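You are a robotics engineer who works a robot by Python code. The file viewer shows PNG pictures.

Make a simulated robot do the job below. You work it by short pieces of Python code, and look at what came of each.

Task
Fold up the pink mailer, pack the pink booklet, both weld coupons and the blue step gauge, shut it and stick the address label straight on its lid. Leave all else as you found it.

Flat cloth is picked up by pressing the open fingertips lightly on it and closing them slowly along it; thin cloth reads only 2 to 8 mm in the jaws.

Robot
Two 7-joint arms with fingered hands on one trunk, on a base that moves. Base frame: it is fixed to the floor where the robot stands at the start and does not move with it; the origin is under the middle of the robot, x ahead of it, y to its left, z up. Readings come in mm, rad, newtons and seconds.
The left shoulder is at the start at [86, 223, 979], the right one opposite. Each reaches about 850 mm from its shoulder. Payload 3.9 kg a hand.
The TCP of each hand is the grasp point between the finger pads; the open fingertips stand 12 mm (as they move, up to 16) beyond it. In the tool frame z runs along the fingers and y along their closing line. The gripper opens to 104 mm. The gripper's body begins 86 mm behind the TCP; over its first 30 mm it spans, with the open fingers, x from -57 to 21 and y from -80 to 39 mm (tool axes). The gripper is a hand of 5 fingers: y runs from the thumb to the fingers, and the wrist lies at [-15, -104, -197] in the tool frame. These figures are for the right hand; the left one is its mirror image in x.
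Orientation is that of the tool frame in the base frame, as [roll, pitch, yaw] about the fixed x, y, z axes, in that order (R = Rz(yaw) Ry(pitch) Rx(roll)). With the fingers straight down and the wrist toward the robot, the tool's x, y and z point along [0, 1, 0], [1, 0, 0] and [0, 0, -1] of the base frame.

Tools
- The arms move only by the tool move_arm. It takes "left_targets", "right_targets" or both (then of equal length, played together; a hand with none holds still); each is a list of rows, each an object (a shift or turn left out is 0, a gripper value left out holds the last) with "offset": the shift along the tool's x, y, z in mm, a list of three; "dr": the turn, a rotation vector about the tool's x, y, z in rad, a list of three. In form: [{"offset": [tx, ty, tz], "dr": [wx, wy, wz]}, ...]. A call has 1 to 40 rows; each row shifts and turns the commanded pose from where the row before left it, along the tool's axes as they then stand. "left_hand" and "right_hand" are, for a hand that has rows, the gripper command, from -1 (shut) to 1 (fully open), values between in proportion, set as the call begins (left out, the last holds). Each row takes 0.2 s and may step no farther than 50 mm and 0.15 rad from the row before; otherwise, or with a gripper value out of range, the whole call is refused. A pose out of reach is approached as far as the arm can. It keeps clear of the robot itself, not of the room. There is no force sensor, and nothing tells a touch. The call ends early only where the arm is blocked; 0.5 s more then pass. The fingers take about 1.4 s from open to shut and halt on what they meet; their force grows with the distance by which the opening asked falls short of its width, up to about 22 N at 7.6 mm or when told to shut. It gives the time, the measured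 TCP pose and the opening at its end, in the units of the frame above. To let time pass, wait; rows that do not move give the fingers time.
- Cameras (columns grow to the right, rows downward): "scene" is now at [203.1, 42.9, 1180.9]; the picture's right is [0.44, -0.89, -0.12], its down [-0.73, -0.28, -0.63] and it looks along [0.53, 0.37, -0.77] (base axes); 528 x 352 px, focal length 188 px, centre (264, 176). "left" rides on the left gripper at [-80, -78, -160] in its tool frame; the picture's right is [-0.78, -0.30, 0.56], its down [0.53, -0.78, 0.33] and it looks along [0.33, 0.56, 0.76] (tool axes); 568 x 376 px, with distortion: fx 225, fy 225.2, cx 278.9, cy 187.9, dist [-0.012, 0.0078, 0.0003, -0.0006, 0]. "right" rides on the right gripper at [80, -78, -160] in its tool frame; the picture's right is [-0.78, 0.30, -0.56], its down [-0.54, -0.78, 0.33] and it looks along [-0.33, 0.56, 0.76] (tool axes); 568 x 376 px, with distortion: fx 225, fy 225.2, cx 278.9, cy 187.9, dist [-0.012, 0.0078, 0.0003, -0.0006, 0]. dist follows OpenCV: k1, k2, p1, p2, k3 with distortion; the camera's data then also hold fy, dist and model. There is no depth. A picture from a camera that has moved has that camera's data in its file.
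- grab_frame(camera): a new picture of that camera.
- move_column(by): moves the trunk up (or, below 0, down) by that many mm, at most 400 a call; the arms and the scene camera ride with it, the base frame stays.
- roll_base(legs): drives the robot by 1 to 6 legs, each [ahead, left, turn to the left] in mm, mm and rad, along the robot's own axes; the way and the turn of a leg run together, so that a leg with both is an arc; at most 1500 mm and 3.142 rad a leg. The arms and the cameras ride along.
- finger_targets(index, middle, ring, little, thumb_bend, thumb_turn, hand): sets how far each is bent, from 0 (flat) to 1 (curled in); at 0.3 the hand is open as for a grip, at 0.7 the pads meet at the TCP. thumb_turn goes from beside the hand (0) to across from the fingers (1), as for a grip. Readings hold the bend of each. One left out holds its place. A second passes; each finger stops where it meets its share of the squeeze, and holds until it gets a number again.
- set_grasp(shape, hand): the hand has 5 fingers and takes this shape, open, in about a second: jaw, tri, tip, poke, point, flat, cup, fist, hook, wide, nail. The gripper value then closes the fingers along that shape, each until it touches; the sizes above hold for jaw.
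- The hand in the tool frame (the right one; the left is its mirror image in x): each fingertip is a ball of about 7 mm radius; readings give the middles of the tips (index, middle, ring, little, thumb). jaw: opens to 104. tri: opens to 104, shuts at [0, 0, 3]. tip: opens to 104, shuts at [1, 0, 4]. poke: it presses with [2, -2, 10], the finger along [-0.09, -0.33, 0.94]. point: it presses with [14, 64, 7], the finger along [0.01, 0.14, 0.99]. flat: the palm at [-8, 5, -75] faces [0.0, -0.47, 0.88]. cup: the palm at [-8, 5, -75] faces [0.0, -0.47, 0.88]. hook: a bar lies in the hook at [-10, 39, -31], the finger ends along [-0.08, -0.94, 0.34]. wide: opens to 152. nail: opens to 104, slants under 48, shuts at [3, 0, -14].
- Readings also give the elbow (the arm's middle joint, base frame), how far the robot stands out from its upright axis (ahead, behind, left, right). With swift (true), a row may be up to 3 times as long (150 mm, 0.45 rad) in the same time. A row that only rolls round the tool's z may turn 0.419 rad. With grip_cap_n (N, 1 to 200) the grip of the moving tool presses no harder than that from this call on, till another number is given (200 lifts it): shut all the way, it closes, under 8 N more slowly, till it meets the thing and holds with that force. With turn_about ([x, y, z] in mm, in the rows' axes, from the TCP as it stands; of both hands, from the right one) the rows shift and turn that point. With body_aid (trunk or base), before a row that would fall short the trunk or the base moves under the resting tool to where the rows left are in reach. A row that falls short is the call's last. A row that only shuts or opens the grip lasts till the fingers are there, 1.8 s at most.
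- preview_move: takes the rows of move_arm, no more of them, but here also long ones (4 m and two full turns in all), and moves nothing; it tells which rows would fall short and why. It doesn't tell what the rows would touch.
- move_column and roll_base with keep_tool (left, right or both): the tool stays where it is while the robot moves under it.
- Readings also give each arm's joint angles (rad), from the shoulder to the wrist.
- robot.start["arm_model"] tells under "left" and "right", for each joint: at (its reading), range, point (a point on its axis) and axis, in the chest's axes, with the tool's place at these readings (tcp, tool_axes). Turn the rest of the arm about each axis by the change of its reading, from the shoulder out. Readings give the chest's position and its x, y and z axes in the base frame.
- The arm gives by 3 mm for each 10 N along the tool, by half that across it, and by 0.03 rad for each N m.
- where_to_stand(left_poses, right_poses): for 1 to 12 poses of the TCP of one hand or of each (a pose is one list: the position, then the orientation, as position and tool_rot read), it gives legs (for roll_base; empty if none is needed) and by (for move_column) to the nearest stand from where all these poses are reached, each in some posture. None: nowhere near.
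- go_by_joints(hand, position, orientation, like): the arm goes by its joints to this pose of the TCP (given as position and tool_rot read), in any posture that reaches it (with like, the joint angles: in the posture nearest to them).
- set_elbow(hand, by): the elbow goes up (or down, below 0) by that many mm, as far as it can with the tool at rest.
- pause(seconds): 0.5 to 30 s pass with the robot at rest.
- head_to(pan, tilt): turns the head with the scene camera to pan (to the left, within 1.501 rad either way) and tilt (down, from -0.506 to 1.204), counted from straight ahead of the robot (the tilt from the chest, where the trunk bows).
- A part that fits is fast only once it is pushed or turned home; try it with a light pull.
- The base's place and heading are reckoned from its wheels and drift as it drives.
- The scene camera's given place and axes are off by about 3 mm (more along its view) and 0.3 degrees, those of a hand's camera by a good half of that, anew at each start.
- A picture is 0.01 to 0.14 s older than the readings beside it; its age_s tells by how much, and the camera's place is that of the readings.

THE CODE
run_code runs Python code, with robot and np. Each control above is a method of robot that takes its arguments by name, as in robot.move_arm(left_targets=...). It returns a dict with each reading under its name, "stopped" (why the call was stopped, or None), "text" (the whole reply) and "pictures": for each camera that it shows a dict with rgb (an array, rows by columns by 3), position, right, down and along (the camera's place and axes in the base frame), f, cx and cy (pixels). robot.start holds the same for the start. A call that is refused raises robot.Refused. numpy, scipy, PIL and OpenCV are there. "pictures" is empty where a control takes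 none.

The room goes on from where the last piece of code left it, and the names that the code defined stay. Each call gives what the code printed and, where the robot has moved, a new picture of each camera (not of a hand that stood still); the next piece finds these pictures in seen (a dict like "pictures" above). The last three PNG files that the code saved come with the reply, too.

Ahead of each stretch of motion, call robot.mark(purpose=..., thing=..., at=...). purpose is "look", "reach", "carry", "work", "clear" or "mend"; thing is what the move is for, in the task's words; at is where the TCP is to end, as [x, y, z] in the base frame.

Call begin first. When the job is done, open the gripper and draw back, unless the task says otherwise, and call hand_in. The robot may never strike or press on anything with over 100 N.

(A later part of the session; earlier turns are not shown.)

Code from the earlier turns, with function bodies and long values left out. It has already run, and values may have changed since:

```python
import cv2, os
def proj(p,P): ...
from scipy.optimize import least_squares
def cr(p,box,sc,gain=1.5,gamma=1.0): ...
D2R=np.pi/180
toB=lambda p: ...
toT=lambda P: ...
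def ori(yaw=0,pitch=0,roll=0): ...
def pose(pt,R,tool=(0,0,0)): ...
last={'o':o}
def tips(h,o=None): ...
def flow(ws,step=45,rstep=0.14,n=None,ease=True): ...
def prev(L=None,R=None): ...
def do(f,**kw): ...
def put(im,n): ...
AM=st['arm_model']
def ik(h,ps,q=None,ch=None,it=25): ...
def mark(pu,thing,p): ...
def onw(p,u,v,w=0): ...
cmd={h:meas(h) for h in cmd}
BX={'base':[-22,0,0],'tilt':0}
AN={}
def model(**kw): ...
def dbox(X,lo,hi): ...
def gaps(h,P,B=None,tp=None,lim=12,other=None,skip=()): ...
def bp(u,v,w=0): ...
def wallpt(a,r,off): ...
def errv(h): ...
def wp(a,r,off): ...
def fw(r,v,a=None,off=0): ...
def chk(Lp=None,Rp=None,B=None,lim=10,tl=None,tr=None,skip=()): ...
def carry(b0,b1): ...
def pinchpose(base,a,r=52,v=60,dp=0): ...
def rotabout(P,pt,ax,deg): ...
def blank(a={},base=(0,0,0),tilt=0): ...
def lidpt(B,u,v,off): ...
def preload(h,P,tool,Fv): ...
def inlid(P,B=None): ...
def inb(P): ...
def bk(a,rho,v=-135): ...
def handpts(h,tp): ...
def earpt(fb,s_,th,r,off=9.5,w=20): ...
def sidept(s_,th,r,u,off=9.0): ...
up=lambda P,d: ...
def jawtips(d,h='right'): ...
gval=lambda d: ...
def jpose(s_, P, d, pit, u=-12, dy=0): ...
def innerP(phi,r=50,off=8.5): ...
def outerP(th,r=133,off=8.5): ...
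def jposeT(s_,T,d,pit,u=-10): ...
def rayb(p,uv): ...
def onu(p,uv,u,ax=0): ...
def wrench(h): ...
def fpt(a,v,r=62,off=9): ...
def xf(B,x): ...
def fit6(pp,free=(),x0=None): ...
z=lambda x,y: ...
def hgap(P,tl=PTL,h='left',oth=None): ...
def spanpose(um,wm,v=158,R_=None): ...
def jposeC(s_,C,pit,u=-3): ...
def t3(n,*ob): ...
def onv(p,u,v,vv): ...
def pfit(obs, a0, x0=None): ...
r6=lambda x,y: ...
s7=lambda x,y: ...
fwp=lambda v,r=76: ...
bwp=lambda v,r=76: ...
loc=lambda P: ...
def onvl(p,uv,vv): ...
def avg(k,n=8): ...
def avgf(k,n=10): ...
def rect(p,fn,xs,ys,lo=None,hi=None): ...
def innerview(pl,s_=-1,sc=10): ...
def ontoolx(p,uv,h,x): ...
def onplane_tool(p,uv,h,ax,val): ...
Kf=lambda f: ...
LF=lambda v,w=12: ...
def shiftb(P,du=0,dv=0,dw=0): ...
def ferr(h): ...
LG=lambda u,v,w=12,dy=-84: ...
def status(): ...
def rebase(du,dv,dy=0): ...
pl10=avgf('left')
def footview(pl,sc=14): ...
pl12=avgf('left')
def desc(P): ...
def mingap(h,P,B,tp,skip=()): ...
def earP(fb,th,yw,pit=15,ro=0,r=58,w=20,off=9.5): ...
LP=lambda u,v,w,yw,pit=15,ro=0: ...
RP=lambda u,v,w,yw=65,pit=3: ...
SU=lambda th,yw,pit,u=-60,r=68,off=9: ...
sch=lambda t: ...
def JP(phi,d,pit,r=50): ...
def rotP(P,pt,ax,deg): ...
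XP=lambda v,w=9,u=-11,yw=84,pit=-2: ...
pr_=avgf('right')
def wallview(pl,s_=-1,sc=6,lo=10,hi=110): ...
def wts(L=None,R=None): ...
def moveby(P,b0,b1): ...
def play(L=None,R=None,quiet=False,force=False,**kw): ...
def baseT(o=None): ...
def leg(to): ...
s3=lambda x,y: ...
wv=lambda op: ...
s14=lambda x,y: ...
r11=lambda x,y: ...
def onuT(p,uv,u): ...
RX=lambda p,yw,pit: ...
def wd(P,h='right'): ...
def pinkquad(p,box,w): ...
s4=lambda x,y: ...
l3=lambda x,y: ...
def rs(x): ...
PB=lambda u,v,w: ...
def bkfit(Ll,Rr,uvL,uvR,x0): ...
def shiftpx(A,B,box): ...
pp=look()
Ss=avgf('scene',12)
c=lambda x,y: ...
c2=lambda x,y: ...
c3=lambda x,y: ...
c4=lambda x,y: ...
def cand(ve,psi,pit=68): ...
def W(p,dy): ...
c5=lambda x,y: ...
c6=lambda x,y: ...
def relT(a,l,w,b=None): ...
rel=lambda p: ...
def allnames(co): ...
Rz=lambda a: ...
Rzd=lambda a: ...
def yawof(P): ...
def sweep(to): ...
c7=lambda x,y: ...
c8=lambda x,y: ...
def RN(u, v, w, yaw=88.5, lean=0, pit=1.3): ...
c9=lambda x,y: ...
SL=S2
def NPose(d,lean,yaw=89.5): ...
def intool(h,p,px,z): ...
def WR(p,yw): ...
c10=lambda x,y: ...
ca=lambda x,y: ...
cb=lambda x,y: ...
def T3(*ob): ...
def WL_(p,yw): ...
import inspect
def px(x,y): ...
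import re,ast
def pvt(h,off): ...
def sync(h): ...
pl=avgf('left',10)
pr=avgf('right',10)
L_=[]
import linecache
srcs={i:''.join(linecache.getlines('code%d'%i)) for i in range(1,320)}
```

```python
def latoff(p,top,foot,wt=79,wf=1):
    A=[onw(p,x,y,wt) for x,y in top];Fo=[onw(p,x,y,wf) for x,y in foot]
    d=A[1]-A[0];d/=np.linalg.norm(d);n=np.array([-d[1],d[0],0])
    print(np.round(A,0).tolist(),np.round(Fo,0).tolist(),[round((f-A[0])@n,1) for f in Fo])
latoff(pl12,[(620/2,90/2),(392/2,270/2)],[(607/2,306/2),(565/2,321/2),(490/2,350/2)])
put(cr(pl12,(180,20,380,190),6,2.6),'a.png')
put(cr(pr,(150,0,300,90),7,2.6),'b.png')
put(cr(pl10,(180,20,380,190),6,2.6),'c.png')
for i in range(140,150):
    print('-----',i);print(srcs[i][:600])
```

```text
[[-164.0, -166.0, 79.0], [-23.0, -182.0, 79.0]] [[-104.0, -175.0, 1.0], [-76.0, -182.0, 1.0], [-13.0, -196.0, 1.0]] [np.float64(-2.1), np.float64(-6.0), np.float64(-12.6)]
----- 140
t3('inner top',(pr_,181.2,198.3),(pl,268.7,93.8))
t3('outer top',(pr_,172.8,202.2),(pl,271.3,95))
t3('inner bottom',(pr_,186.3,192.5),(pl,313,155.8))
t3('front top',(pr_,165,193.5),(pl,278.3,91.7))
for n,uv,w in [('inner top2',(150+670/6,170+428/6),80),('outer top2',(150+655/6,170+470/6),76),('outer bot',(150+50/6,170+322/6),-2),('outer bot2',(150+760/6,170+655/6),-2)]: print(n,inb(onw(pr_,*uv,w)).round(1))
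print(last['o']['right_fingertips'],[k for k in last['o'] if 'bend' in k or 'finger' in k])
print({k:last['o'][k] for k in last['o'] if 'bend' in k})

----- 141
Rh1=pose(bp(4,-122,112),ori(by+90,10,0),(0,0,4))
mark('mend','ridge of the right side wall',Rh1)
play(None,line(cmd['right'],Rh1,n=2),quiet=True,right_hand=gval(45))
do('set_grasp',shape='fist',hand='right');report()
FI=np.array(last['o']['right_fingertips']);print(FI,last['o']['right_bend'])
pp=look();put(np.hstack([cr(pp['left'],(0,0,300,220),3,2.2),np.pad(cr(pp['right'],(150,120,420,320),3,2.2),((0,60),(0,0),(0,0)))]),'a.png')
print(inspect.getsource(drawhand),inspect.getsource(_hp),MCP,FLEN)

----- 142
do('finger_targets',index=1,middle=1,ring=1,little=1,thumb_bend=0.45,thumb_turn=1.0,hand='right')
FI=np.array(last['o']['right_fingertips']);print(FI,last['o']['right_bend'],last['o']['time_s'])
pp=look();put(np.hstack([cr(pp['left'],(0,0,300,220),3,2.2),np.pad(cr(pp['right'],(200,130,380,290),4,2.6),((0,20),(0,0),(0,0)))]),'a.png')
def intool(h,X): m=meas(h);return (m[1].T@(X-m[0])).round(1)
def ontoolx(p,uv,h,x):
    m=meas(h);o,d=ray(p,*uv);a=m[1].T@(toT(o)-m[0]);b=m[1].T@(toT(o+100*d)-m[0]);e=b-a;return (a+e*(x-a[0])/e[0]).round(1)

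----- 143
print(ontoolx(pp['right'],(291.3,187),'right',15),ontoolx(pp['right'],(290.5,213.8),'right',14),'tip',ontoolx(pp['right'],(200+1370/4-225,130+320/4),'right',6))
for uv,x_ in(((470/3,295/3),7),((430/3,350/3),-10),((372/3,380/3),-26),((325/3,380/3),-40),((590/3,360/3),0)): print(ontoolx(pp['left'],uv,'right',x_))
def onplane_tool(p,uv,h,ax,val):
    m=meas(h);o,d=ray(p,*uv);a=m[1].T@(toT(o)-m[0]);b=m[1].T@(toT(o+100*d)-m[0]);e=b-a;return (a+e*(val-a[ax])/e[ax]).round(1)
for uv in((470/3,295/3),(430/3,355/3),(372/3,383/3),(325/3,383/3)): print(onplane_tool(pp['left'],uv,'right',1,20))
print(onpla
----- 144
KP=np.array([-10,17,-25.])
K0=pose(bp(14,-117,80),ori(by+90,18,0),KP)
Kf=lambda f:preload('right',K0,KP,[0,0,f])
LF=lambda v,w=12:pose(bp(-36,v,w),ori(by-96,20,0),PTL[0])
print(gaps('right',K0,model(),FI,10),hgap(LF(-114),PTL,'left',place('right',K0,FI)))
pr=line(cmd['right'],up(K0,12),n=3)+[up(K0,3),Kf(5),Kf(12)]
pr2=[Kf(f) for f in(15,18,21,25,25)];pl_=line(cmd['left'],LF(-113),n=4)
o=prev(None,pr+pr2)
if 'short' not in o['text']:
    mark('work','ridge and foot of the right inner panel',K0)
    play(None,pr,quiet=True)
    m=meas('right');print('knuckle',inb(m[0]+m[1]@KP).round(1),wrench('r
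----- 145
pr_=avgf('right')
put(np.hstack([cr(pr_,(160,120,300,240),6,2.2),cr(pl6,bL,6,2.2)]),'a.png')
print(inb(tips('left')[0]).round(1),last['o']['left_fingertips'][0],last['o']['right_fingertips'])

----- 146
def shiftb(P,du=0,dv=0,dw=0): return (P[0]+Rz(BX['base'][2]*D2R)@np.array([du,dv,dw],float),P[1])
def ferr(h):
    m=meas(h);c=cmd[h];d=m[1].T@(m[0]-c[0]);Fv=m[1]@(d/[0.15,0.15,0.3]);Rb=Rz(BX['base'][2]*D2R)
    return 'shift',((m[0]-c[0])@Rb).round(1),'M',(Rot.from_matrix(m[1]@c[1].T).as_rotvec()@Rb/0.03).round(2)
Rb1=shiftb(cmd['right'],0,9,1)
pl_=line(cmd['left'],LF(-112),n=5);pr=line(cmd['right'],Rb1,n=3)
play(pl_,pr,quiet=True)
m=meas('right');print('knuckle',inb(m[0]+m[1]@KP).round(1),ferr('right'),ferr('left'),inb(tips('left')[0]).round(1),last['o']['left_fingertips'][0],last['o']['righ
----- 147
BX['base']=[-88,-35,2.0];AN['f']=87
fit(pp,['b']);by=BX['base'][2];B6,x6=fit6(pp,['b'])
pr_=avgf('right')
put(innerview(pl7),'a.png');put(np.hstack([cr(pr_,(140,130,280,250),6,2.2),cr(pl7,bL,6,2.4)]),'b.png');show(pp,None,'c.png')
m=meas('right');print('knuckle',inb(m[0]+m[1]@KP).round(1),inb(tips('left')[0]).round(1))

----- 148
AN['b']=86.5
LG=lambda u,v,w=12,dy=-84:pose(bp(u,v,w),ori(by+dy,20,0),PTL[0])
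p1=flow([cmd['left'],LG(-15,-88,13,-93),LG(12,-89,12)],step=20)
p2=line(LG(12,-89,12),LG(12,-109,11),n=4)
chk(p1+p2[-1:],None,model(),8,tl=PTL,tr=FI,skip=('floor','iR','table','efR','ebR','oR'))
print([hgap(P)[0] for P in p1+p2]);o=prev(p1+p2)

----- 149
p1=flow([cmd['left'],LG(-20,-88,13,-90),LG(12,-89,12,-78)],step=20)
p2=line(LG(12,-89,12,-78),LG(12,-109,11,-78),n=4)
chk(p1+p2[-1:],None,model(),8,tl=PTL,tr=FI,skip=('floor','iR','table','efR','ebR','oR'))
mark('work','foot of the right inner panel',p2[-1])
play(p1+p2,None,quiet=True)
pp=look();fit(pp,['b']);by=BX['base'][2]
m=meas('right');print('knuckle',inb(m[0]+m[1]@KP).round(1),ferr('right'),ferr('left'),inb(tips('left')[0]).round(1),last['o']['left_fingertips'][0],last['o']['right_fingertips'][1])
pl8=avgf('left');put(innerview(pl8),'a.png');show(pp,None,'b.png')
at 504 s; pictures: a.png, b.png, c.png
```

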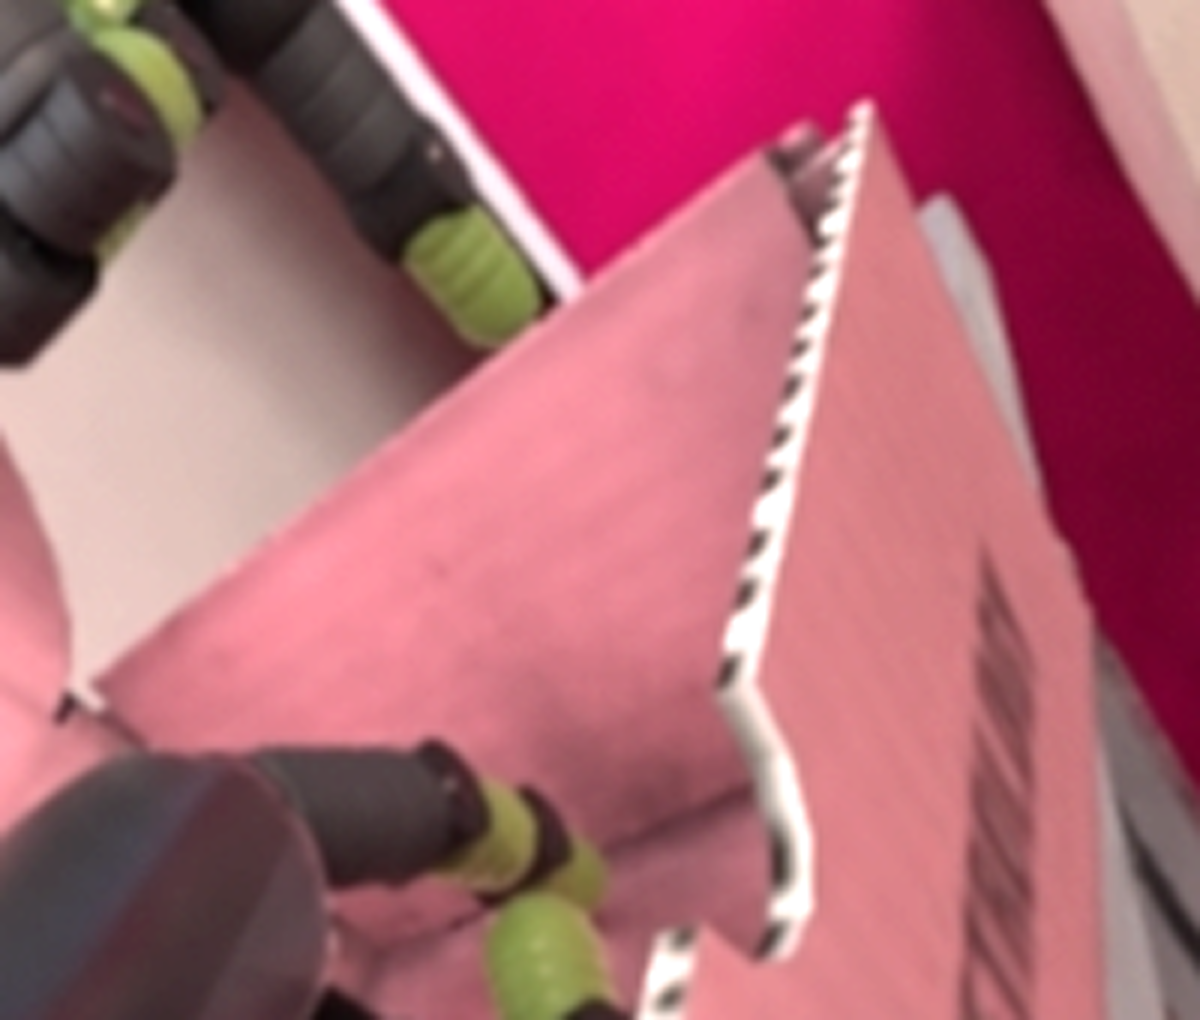

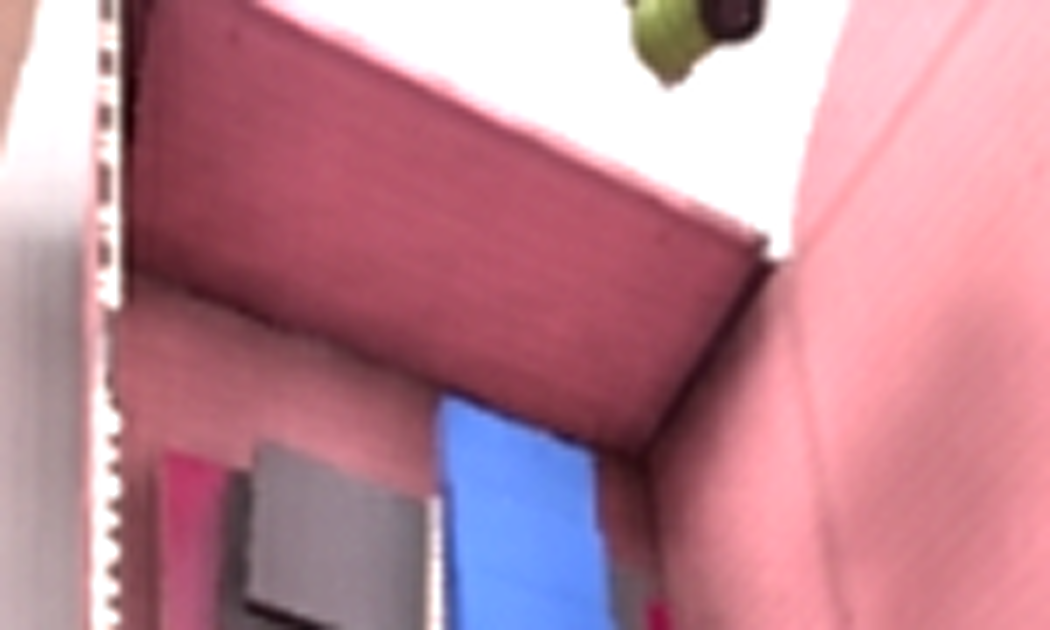

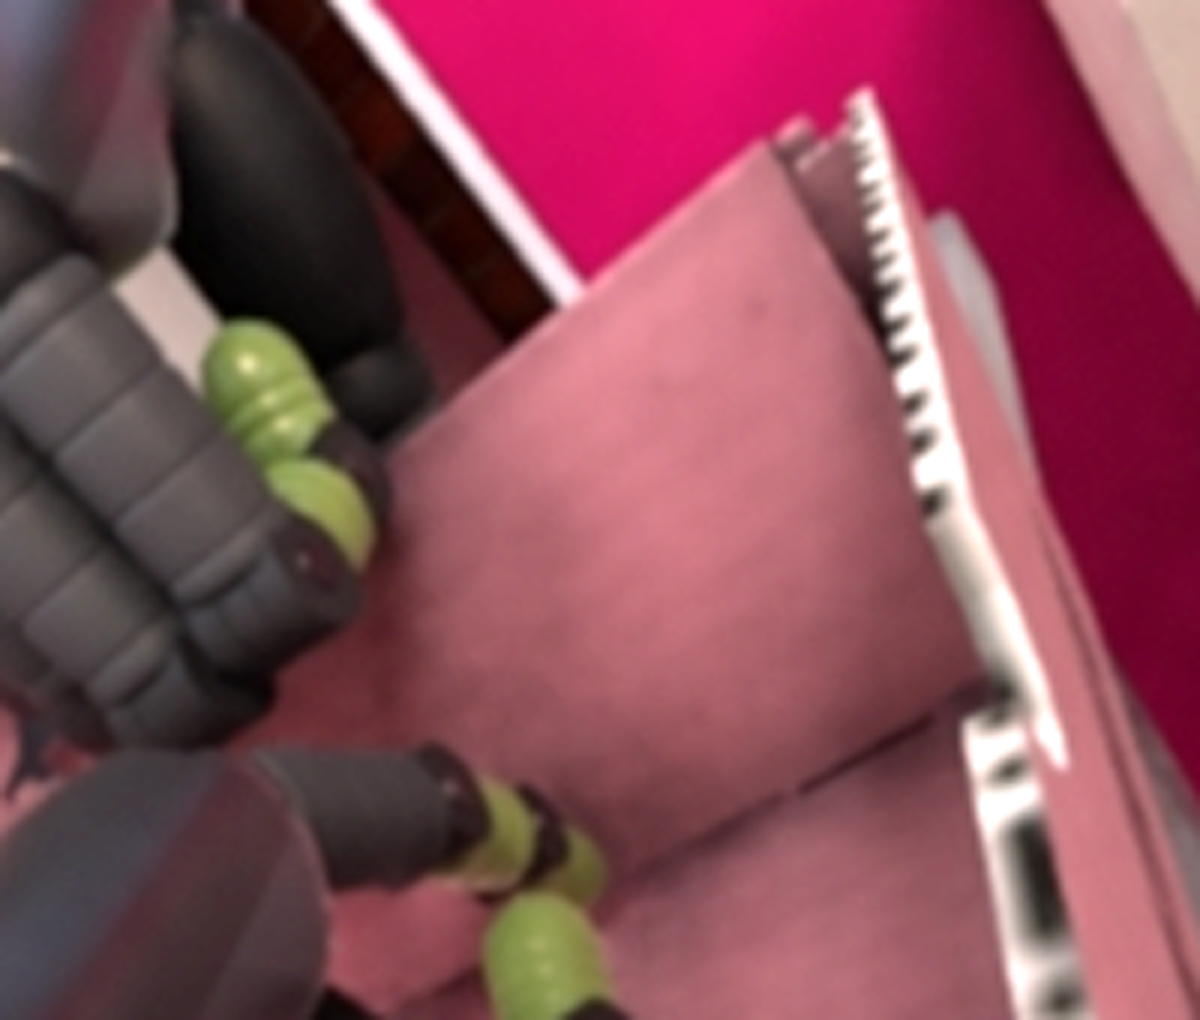

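```python
latoff(pr,[(150+245/7,3/7),(150+765/7,258/7)],[(150+150/7,272/7),(150+400/7,365/7),(150+640/7,455/7)])
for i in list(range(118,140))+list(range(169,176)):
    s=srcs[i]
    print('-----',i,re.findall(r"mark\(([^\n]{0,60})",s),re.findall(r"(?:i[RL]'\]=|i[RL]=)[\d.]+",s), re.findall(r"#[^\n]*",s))
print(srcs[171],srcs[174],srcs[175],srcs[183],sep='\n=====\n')
```

```text
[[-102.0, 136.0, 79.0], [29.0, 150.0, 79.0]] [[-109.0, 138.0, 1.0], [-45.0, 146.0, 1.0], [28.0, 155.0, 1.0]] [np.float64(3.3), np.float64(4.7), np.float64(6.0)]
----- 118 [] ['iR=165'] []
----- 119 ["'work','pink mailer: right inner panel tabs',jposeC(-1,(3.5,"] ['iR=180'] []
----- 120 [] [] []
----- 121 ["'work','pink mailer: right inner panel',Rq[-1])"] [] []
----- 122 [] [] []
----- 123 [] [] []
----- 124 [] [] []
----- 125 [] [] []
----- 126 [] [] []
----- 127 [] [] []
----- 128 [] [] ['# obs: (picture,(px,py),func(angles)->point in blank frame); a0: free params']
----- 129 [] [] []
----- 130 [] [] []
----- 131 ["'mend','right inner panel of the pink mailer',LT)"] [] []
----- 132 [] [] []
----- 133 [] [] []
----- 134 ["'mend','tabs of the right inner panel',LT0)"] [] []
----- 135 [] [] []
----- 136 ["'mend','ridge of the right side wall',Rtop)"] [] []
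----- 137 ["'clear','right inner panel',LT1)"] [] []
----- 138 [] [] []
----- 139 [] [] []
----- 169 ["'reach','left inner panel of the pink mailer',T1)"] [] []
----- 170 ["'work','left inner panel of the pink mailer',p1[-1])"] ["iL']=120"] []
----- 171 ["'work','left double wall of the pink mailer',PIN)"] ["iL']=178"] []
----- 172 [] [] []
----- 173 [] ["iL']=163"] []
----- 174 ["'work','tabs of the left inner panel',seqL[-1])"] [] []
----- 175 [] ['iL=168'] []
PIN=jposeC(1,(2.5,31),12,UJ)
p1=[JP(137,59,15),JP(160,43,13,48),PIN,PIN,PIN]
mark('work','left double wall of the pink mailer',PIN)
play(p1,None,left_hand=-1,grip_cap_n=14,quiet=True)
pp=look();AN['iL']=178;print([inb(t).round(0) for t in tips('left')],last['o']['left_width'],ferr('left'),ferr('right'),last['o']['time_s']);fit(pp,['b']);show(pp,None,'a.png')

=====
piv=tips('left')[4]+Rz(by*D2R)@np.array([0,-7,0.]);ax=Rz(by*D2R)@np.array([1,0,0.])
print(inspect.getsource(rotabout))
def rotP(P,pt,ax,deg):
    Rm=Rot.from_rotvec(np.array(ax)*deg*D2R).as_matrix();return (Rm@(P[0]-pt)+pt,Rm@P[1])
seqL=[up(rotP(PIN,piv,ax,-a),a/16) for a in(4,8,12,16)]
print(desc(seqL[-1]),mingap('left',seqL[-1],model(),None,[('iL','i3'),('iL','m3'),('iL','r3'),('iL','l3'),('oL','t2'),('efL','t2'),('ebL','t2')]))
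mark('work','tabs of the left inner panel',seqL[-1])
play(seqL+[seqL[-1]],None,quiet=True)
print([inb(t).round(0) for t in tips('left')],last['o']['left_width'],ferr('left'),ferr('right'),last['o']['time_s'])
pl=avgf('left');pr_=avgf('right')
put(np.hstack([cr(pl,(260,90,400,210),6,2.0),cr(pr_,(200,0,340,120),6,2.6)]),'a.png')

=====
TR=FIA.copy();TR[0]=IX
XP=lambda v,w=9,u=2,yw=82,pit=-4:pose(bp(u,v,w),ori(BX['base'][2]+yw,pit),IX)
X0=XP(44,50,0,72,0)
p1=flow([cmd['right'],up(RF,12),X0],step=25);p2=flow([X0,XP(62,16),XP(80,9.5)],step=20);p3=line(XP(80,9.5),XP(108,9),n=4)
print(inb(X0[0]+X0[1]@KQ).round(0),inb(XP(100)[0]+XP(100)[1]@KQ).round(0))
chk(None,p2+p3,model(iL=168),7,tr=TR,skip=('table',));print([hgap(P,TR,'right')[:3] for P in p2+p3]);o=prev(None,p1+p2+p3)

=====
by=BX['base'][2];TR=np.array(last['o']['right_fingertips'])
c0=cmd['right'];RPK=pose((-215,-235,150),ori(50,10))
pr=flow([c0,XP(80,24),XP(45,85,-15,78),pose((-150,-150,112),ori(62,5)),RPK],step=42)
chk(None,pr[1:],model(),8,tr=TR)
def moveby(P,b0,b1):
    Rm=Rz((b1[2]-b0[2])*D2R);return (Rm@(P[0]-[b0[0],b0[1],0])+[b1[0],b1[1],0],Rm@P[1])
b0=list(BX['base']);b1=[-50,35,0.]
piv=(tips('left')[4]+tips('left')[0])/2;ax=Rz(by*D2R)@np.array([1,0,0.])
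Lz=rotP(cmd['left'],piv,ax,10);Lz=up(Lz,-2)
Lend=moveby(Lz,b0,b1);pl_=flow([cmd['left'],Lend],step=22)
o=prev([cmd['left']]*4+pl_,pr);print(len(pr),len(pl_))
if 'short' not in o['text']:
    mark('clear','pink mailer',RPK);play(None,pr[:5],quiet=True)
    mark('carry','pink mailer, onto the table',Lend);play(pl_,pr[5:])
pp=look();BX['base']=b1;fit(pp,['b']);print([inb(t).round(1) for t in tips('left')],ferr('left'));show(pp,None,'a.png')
at 504 s; pictures: none, as the robot has not moved
```

```python
def aroundbox(p,sc=6,g=2.0):
    uv=proj(p,toB(np.array([bp(u,v,w) for u in(-100,100) for v in(-140,140) for w in(0,90)])))
    uv=uv[np.isfinite(uv).all(1)]
    a=np.clip(uv.min(0)-8,0,None).astype(int);b=np.minimum(uv.max(0)+8,p['rgb'].shape[1::-1]).astype(int)
    s=min(sc,900/max(b-a));return cr(p,(a[0],a[1],b[0],b[1]),s,g)
put(aroundbox(Ss,9),'a.png');put(aroundbox(pp['scene'],9),'b.png')
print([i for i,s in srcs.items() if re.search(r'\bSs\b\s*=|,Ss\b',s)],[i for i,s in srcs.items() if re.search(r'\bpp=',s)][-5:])
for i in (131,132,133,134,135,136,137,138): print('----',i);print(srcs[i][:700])
```

```text
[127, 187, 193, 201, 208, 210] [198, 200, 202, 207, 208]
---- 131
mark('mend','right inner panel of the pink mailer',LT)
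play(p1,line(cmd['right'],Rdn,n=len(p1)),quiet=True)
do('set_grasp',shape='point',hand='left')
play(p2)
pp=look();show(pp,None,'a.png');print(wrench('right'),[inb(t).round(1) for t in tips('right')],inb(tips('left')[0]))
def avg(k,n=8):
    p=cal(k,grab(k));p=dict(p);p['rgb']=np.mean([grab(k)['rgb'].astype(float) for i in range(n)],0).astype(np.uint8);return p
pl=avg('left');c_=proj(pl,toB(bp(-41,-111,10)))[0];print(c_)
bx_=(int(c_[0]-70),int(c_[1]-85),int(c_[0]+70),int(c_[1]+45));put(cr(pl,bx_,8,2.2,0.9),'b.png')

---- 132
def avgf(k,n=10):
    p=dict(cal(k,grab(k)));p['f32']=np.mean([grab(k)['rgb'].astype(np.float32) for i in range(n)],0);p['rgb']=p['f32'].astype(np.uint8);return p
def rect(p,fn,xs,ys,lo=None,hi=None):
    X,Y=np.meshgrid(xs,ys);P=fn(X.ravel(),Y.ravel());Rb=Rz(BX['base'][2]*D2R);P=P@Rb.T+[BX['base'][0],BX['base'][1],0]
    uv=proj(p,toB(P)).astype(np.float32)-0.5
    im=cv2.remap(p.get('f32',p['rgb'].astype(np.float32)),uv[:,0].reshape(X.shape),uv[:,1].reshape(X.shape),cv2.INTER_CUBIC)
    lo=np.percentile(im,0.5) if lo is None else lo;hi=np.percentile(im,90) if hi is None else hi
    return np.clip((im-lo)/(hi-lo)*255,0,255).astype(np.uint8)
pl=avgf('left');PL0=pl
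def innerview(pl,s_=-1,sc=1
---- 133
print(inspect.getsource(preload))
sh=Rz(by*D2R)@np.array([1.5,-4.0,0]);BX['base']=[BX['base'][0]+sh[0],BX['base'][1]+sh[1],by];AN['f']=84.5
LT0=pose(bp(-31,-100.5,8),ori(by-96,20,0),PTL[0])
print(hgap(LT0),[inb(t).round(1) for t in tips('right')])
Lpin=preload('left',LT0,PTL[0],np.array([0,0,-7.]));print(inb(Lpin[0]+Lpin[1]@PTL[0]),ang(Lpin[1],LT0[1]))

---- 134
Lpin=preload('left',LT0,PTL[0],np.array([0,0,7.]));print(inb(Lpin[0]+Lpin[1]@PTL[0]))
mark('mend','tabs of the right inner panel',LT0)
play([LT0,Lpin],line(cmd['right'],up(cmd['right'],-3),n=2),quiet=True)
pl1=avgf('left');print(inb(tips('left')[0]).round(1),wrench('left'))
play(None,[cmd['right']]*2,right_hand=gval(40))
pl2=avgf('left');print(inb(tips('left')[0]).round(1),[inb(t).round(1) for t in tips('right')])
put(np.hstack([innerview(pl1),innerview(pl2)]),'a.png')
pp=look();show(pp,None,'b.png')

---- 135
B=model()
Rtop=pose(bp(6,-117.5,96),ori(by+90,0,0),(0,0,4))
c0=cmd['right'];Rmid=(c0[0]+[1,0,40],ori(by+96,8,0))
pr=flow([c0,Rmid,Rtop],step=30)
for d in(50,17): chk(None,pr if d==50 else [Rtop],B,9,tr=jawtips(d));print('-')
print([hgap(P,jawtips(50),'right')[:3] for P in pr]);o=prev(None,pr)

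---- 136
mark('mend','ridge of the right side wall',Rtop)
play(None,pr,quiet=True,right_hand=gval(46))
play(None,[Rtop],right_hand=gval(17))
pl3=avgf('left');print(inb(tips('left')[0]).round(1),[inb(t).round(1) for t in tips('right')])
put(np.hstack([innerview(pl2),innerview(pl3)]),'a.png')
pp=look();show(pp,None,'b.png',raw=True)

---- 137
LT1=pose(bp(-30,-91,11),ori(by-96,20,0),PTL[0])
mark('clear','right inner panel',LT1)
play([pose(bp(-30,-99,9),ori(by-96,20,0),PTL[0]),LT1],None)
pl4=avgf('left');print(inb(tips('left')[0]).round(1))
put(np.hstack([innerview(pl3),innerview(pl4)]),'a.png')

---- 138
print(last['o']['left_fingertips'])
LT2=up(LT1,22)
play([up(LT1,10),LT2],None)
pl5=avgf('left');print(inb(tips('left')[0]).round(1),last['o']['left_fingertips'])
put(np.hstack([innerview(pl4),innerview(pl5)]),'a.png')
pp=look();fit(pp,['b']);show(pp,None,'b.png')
at 504 s; pictures: a.png, b.png
```

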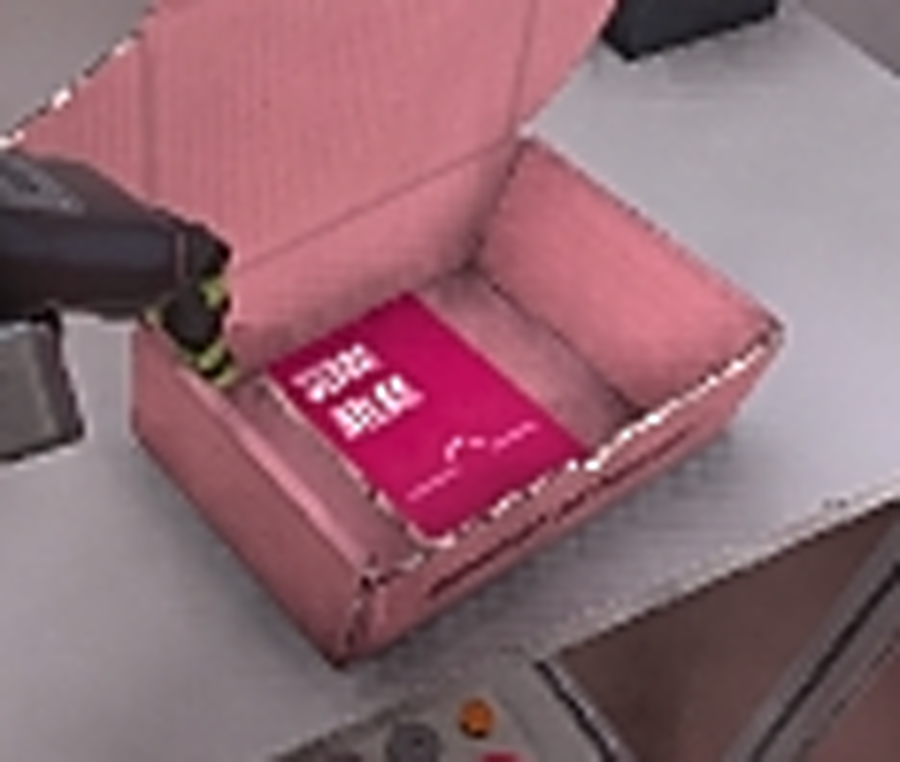

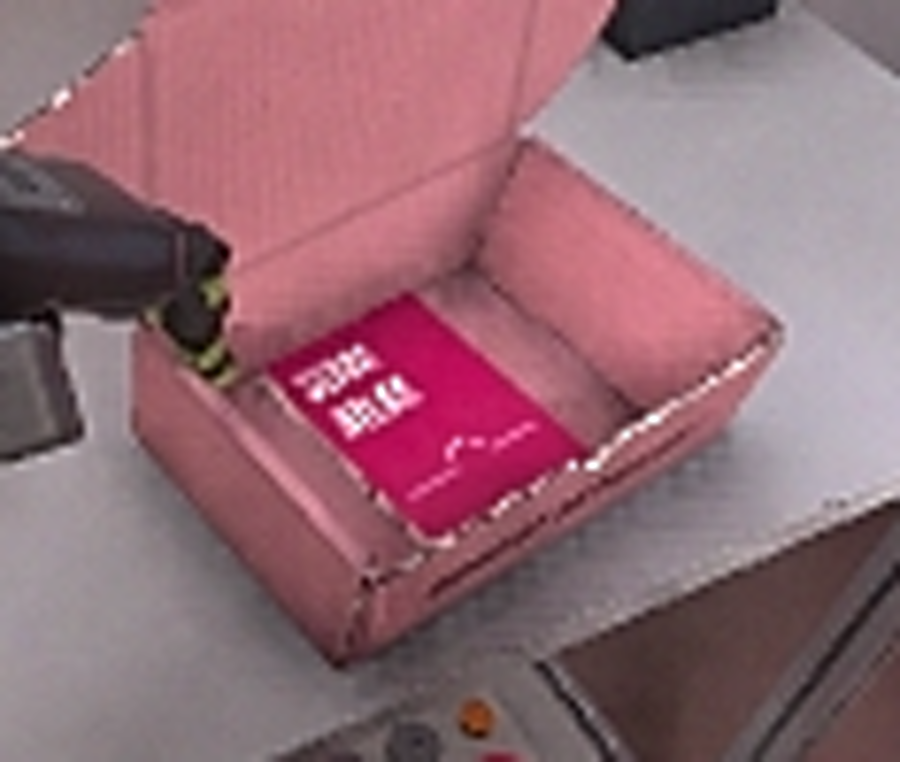

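```python
def fitpts(obs,free=('u','v','yaw')):
    # obs: (picture,(px,py),point in blank frame)
    def res(x):
        Rb=Rz(x[2]*D2R);return np.concatenate([(proj(p_,toB(Rb@np.array(X,float)+[x[0],x[1],0]))[0]-uv)*wt for p_,uv,X,wt in obs])
    r=least_squares(res,np.array(BX['base'],float));print(r.x.round(1),r.fun.round(1));return r.x
from scipy.optimize import least_squares
print('outer right bottom corners, R cam',[inb(onw(pr,150+x/7,90+y/7,-2.5)).round(1) for x,y in((85,455),(745,535))])
print('outer right top, R cam',[inb(onw(pr,150+x/7,90+y/7,77)).round(1) for x,y in((145,275),(900,402))])
print('inner right top, R cam',[inb(onw(pr,150+x/7,90+y/7,79)).round(1) for x,y in((170,238),(885,368))])
print('ridge L cam outer',[inb(onw(pl,350+x/5,60+y/5,79)).round(1) for x,y in((412,108),(1085,708))])
print('front wall top L cam',[inb(onw(pl,350+x/5,60+y/5,76)).round(1) for x,y in((355,1042),(1085,775))])
print('front wall top R cam',[inb(onw(pr,150+x/7,90+y/7,76)).round(1) for x,y in((108,10),(105,240))])
print('tri front right corner',inb(T3((pr,150+105/7,90+243/7),(pl,350+1088/5,60+775/5))))
print('tri inner top front',inb(T3((pr,150+170/7,90+238/7),(pl,350+1035/5,60+730/5))))
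print('tri outer top back',inb(T3((pr,150+903/7,90+398/7),(pl,350+412/5,60+108/5))))
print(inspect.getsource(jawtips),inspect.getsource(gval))
```

```text
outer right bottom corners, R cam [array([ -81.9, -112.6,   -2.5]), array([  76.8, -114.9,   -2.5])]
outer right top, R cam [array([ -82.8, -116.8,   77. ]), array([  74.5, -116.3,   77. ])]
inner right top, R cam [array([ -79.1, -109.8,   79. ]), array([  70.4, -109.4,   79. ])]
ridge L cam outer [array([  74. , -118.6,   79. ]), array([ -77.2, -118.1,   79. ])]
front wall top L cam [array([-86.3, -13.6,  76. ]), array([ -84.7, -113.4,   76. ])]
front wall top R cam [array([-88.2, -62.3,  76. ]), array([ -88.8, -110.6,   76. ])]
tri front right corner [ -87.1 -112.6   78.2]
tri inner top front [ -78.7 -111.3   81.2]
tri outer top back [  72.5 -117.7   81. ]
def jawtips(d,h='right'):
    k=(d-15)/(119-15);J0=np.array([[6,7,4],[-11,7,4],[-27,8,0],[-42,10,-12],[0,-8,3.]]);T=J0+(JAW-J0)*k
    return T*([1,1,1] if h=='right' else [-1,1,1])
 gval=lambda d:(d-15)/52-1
at 504 s; pictures: none, as the robot has not moved
```

```python
BX['base']=[-30.8,29.6,6.3];AN['lid']=-0.3;AN['iR']=167;by=BX['base'][2]
B=model()
WJ=lambda v,w,u=-8,dy=90,pit=0:pose(bp(u,v,w),ori(by+dy,pit))
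ws=[cmd['right'],WJ(-190,150,-12,76),WJ(-122,118,-8,90),WJ(-110,80),WJ(-106,40),WJ(-105.5,18)]
pR=flow(ws,step=35)
tj=jawtips(66)
for P in pR: print(inb(P[0]).round(0),gaps('right',P,B,tj,14),hgap(P,tj,'right')[:3],wd(P))
o=prev(None,pR)
print([np.round(x[0],2).tolist() for x in ik('right',pR)][-1],AM['right']['range'])
```

```text
[ -14. -248.  168.] [] (195, 'palm', 'cam') 445
[ -13. -221.  160.] [] (174, 'palm', 'cam') 450
[ -12. -194.  152.] [] (155, 'palm', 'cam') 457
[ -11. -166.  142.] [] (139, 'palm', 'cam') 465
[  -9. -138.  131.] [] (124, 'm1', 'i2') 475
[  -8. -120.  115.] [] (105, 'm1', 'i2') 485
[  -8. -111.   88.] [] (97, 'm1', 'i3') 488
[  -8. -107.   60.] ['oR-t2 13'] (99, 'm1', 'i3') 493
[  -8. -106.   32.] ['oR-t2 12'] (110, 'm1', 'i3') 500
[  -8. -105.   18.] ['floor-m3 7', 'oR-t2 12', 'table-m3 9'] (117, 'm1', 'i3') 503
every row is in reach
right fingertips at the last pose, as now bent (base frame): [[484.0, 95.0, 906.0], [510.0, 63.0, 948.0], [527.0, 68.0, 956.0], [537.0, 72.0, 963.0], [518.0, 29.0, 907.0]]
[1.1, 0.62, -1.25, 1.42, 1.69, -1.12, -0.94] [[-1.15192, 2.96706], [-0.40143, 2.56563], [-2.56563, 2.56563], [0.03491, 2.51327], [-2.86234, 2.86234], [-2.00713, 2.00713], [-3.00197, 3.00197]]
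at 504 s; pictures: scene
```

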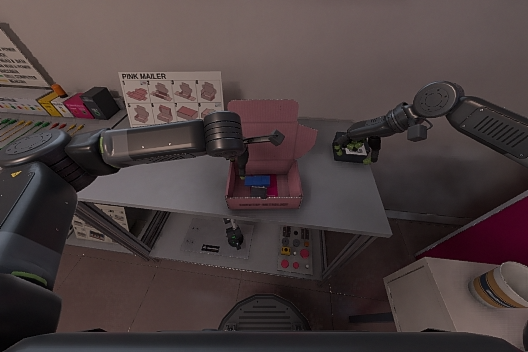

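```python
ws=[cmd['right'],WJ(-190,150,-12,76),WJ(-125,118,-8,90),WJ(-114,80),WJ(-110,40),WJ(-109,18)]
pR=flow(ws,step=35)
mark('mend','foot of the right inner panel',pR[-1])
do('set_grasp',shape='jaw',hand='right')
play(R=pR,right_hand=gval(66),grip_cap_n=200)
print(inb(tips('right')).round(1),last['o']['right_width'])
pl=avgf('left',6);pr=avgf('right',6)
put(cr(pl,(350,60,568,270),4,2.2),'l.png');put(cr(pr,(180,80,420,330),4,2.0),'r.png')
```

```text
left tcp [-67.7  88.  150.4] err [1.1 1.6 0.2] rot err 0.004 w 49.7 elbow [-254.8  377.4  320.1] q [1.478, 0.529, -1.454, 2.014, 0.874, -1.625, 1.496]
right tcp [-26.5 -77.   18. ] err [0.3 2.6 0. ] rot err 0.002 w 50.8 elbow [-200.7 -400.1  266. ] q [1.279, 0.661, -1.511, 1.447, 1.876, -0.993, -0.976]
t 507.7 stopped None ["right joints allow a turn about the tool's z of: [3.491, -2.269]"]
[[ -13.6  -73.5   14.4]
 [   3.1  -73.3   14.2]
 [  20.2  -72.5   17.1]
 [  35.6  -70.6   29.7]
 [  -7.2 -139.5   15.6]] 50.8
at 508 s; pictures: scene, right, l.png, r.png
```

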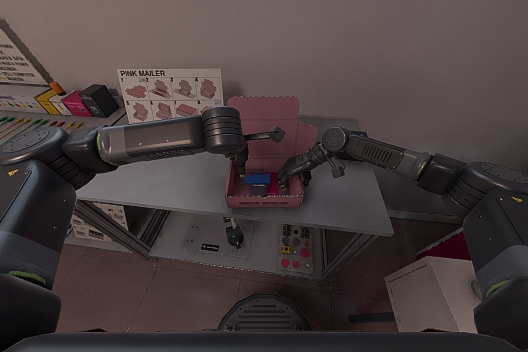

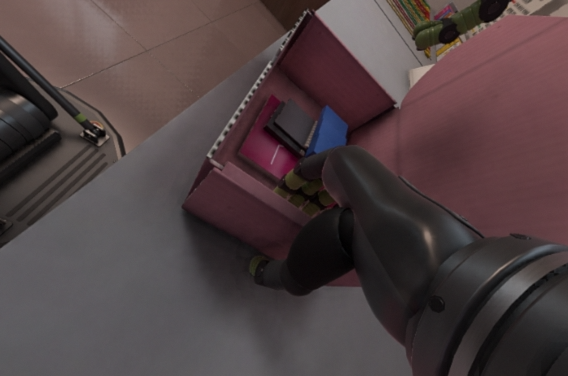

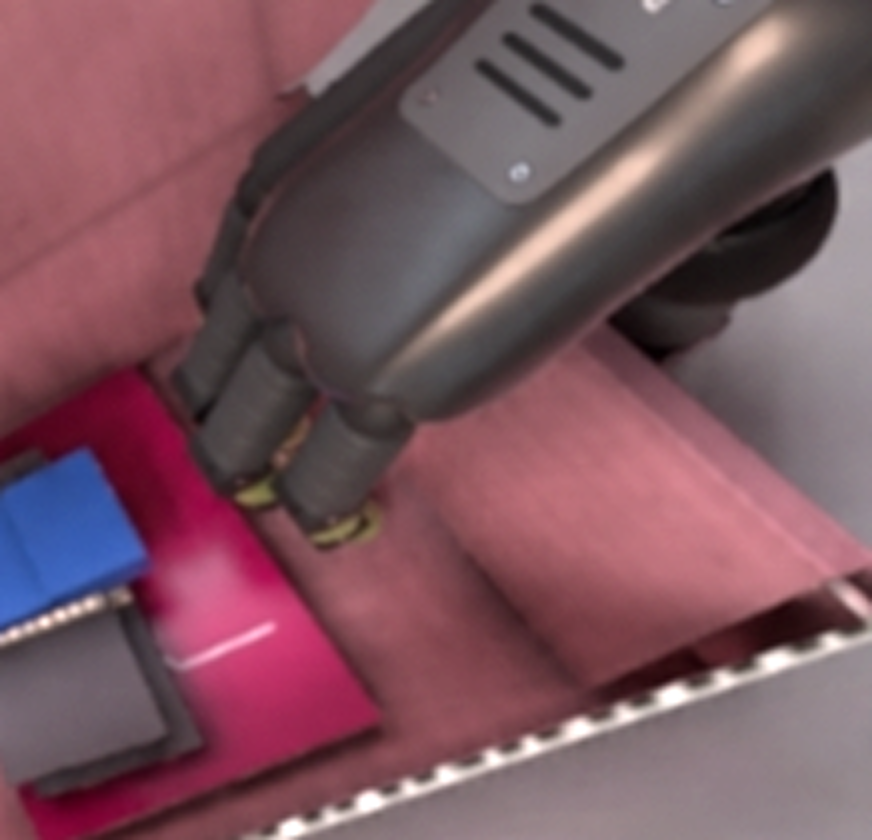

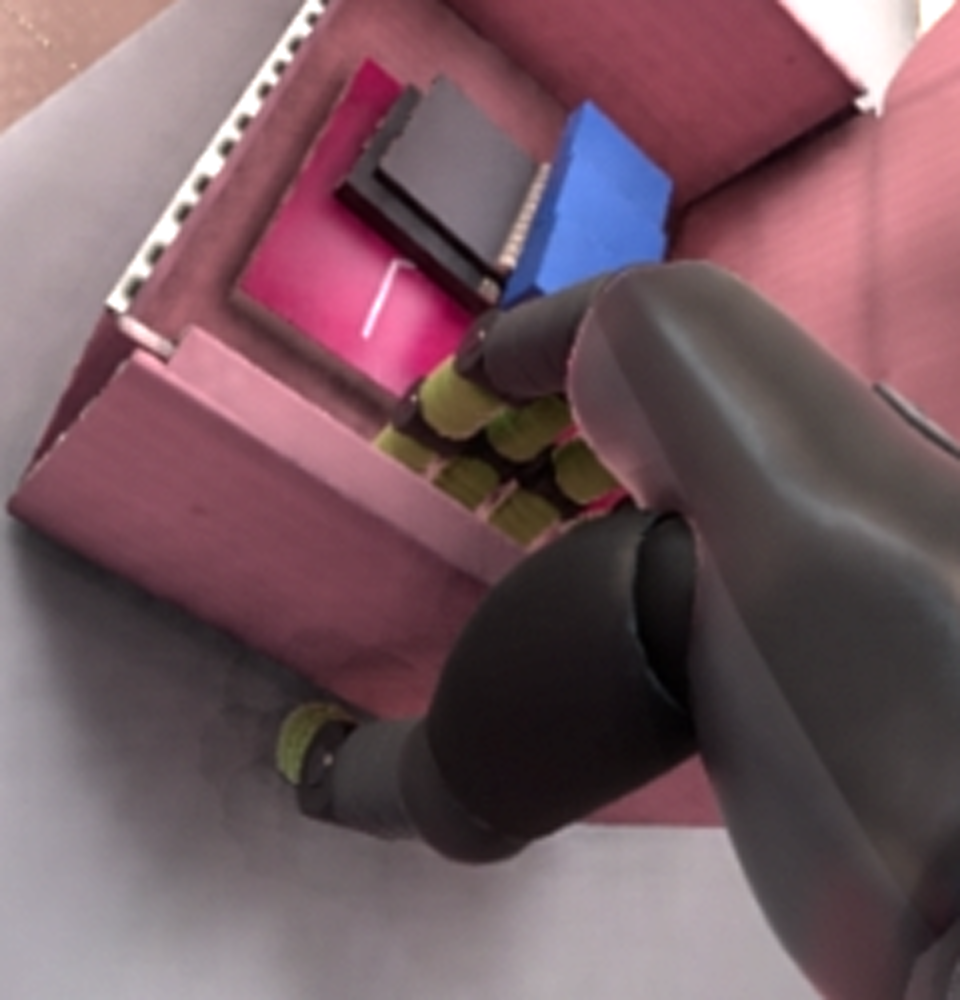

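```python
mark('mend','foot of the right inner panel',WJ(-117,17))
play(R=[WJ(-111,18),WJ(-114,17.5),WJ(-117,17),WJ(-117,17),WJ(-117,17)],right_hand=-1)
print(inb(tips('right')).round(1),last['o']['right_width'],last['o']['right_fingertips'],ferr('right'))
pl=avgf('left',6);pr=avgf('right',6)
put(cr(pl,(350,60,568,270),4,2.2),'l.png');put(cr(pr,(180,80,420,330),4,2.0),'r.png')
```

```text
left tcp [-67.8  88.4 150.4] err [1.  1.9 0.2] rot err 0.004 w 49.7 elbow [-254.8  377.4  320.1] q [1.478, 0.529, -1.454, 2.014, 0.874, -1.625, 1.496]
right tcp [-26.1 -85.1  17.6] err [-0.2  2.4  0.6] rot err 0.002 w 15.3 elbow [-202.8 -406.4  268.4] q [1.271, 0.681, -1.503, 1.447, 1.883, -0.998, -0.997]
t 509.2 stopped None ["right joints allow a turn about the tool's z of: [3.491, -2.269]"]
[[ -13.1 -101.8   12.2]
 [   2.7  -99.9   12.7]
 [  20.1 -101.3   16.7]
 [  33.9  -98.6   29.8]
 [  -7.1 -133.1   14.5]] 15.3 [[5.2, 12.7, 5.5], [-10.6, 14.6, 4.9], [-28.0, 13.2, 0.9], [-41.8, 15.9, -12.2], [-0.8, -18.6, 3.1]] ('shift', array([0.1, 2.4, 0.6]), 'M', array([0.1, 0. , 0.1]))
at 509 s; pictures: scene, right, l.png, r.png
```

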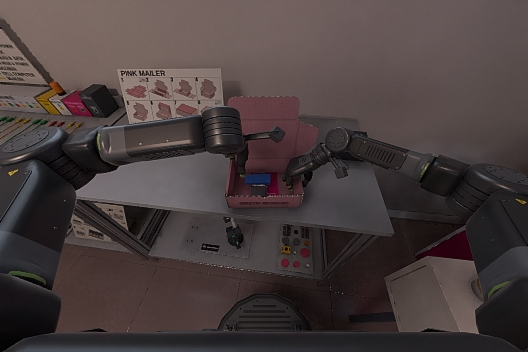

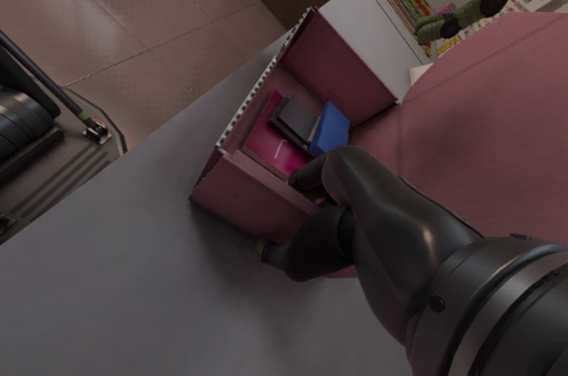

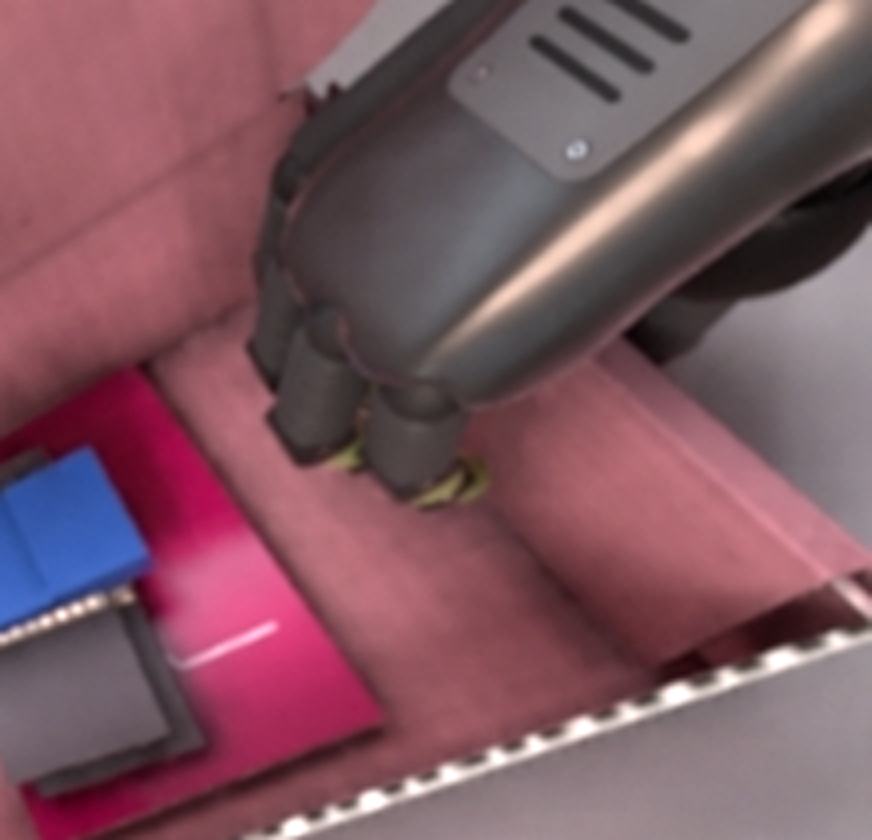

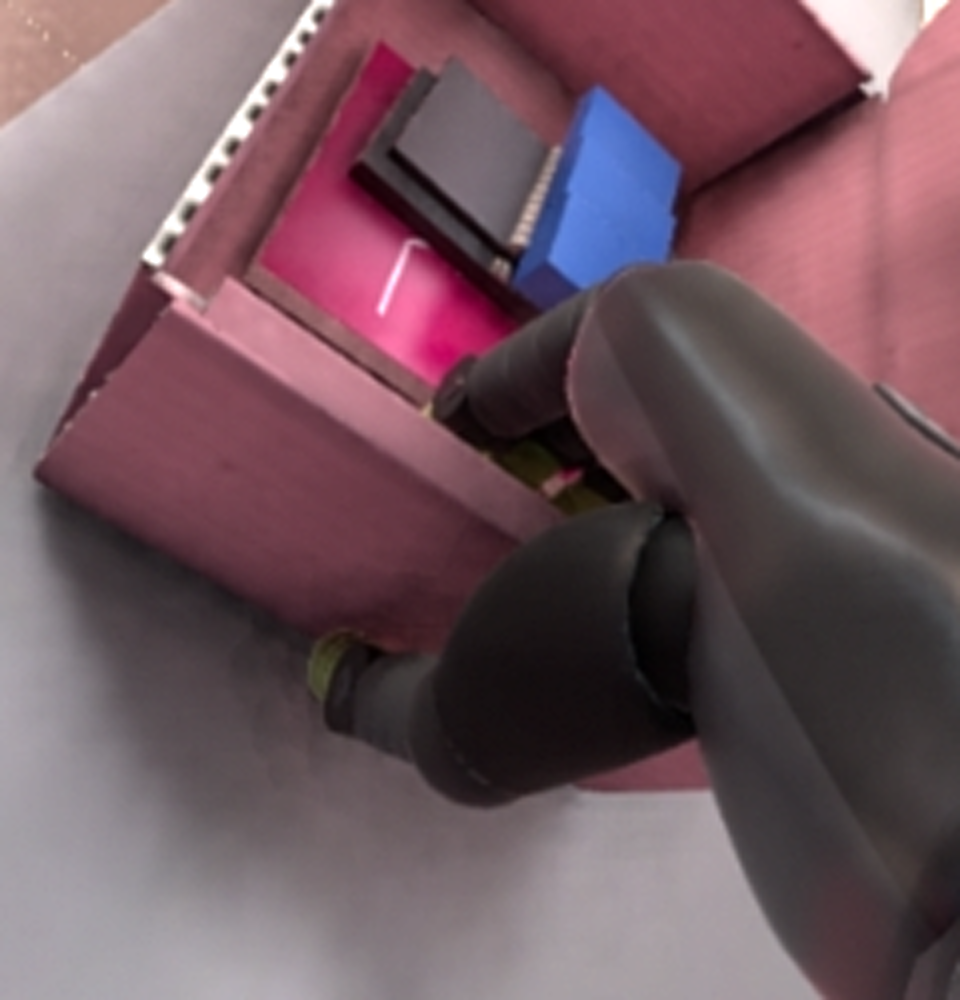

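```python
o=robot.grab_frame(camera='left');print([k for k in o if k not in('pictures','text')]);print(o['text'][:900])
pl=avgf('left',10)
def floorview(p,u0=-90,u1=90,v0=-125,v1=-45,w=1.5,sc=6,lo=20,hi=130):
    xs=np.arange(v1,v0,-1/sc);ys=np.arange(u1,u0,-1/sc)
    im=np.ascontiguousarray(rect(p,lambda a,b:np.c_[b,a,np.full_like(a,w)],xs,ys,lo,hi))
    for v in range(v0+5,v1,10):
        x=int((v1-v)*sc);cv2.line(im,(x,0),(x,15),(0,255,255),1);cv2.putText(im,str(v),(x-15,30),0,0.4,(0,255,255))
        cv2.line(im,(x,im.shape[0]-15),(x,im.shape[0]),(0,255,255),1)
    return im
put(floorview(pl),'a.png')
print([inb(onw(pl,350+x/4,60+y/4,1.5)).round(1) for x,y in((645,672),(500,515),(255,295))])
```

```text
['stopped', 'taken']
taken
[array([ -71.5, -106.3,    1.5]), array([ -22.8, -105.1,    1.5]), array([ 76.8, -93.1,   1.5])]
at 509 s; pictures: a.png
```

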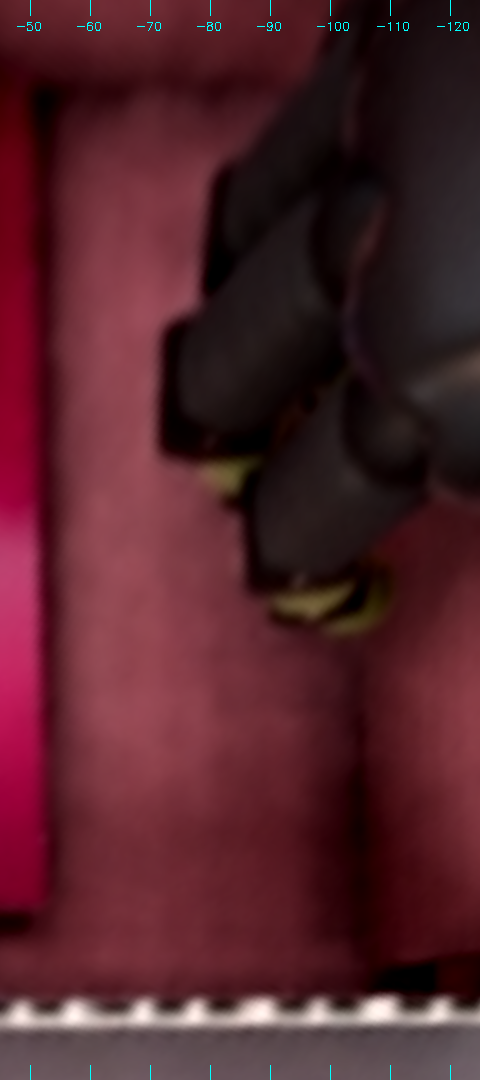

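```python
for i in range(2):
    o=do('pause',seconds=1.0)
    print(o['time_s'],o['right_width'],o['right_fingertips'],o['right_bend'],ferr('right'))
pl=avgf('left',10);pr=avgf('right',10)
put(floorview(pl),'a.png');put(cr(pr,(180,120,340,290),6,2.6),'r.png')
```

```text
510.4 8.8 [[6.8, 8.8, 3.2], [-10.7, 9.9, 2.6], [-26.7, 9.8, -0.6], [-42.2, 10.2, -11.6], [1.1, -9.1, 2.5]] [0.7, 0.69, 0.68, 0.7, 0.67, 1.0] ('shift', array([ 0.9, -0.3, -1.2]), 'M', array([-0. ,  0. ,  0.1]))
511.4 8.9 [[4.8, 8.9, 3.2], [-10.7, 9.9, 2.6], [-27.8, 9.8, -0.8], [-42.2, 10.2, -11.6], [0.1, -9.4, 2.0]] [0.7, 0.69, 0.68, 0.7, 0.67, 1.0] ('shift', array([ 0.5, -0.1, -1.2]), 'M', array([-0. ,  0.1,  0.1]))
at 511 s; pictures: scene, right, a.png, r.png
```

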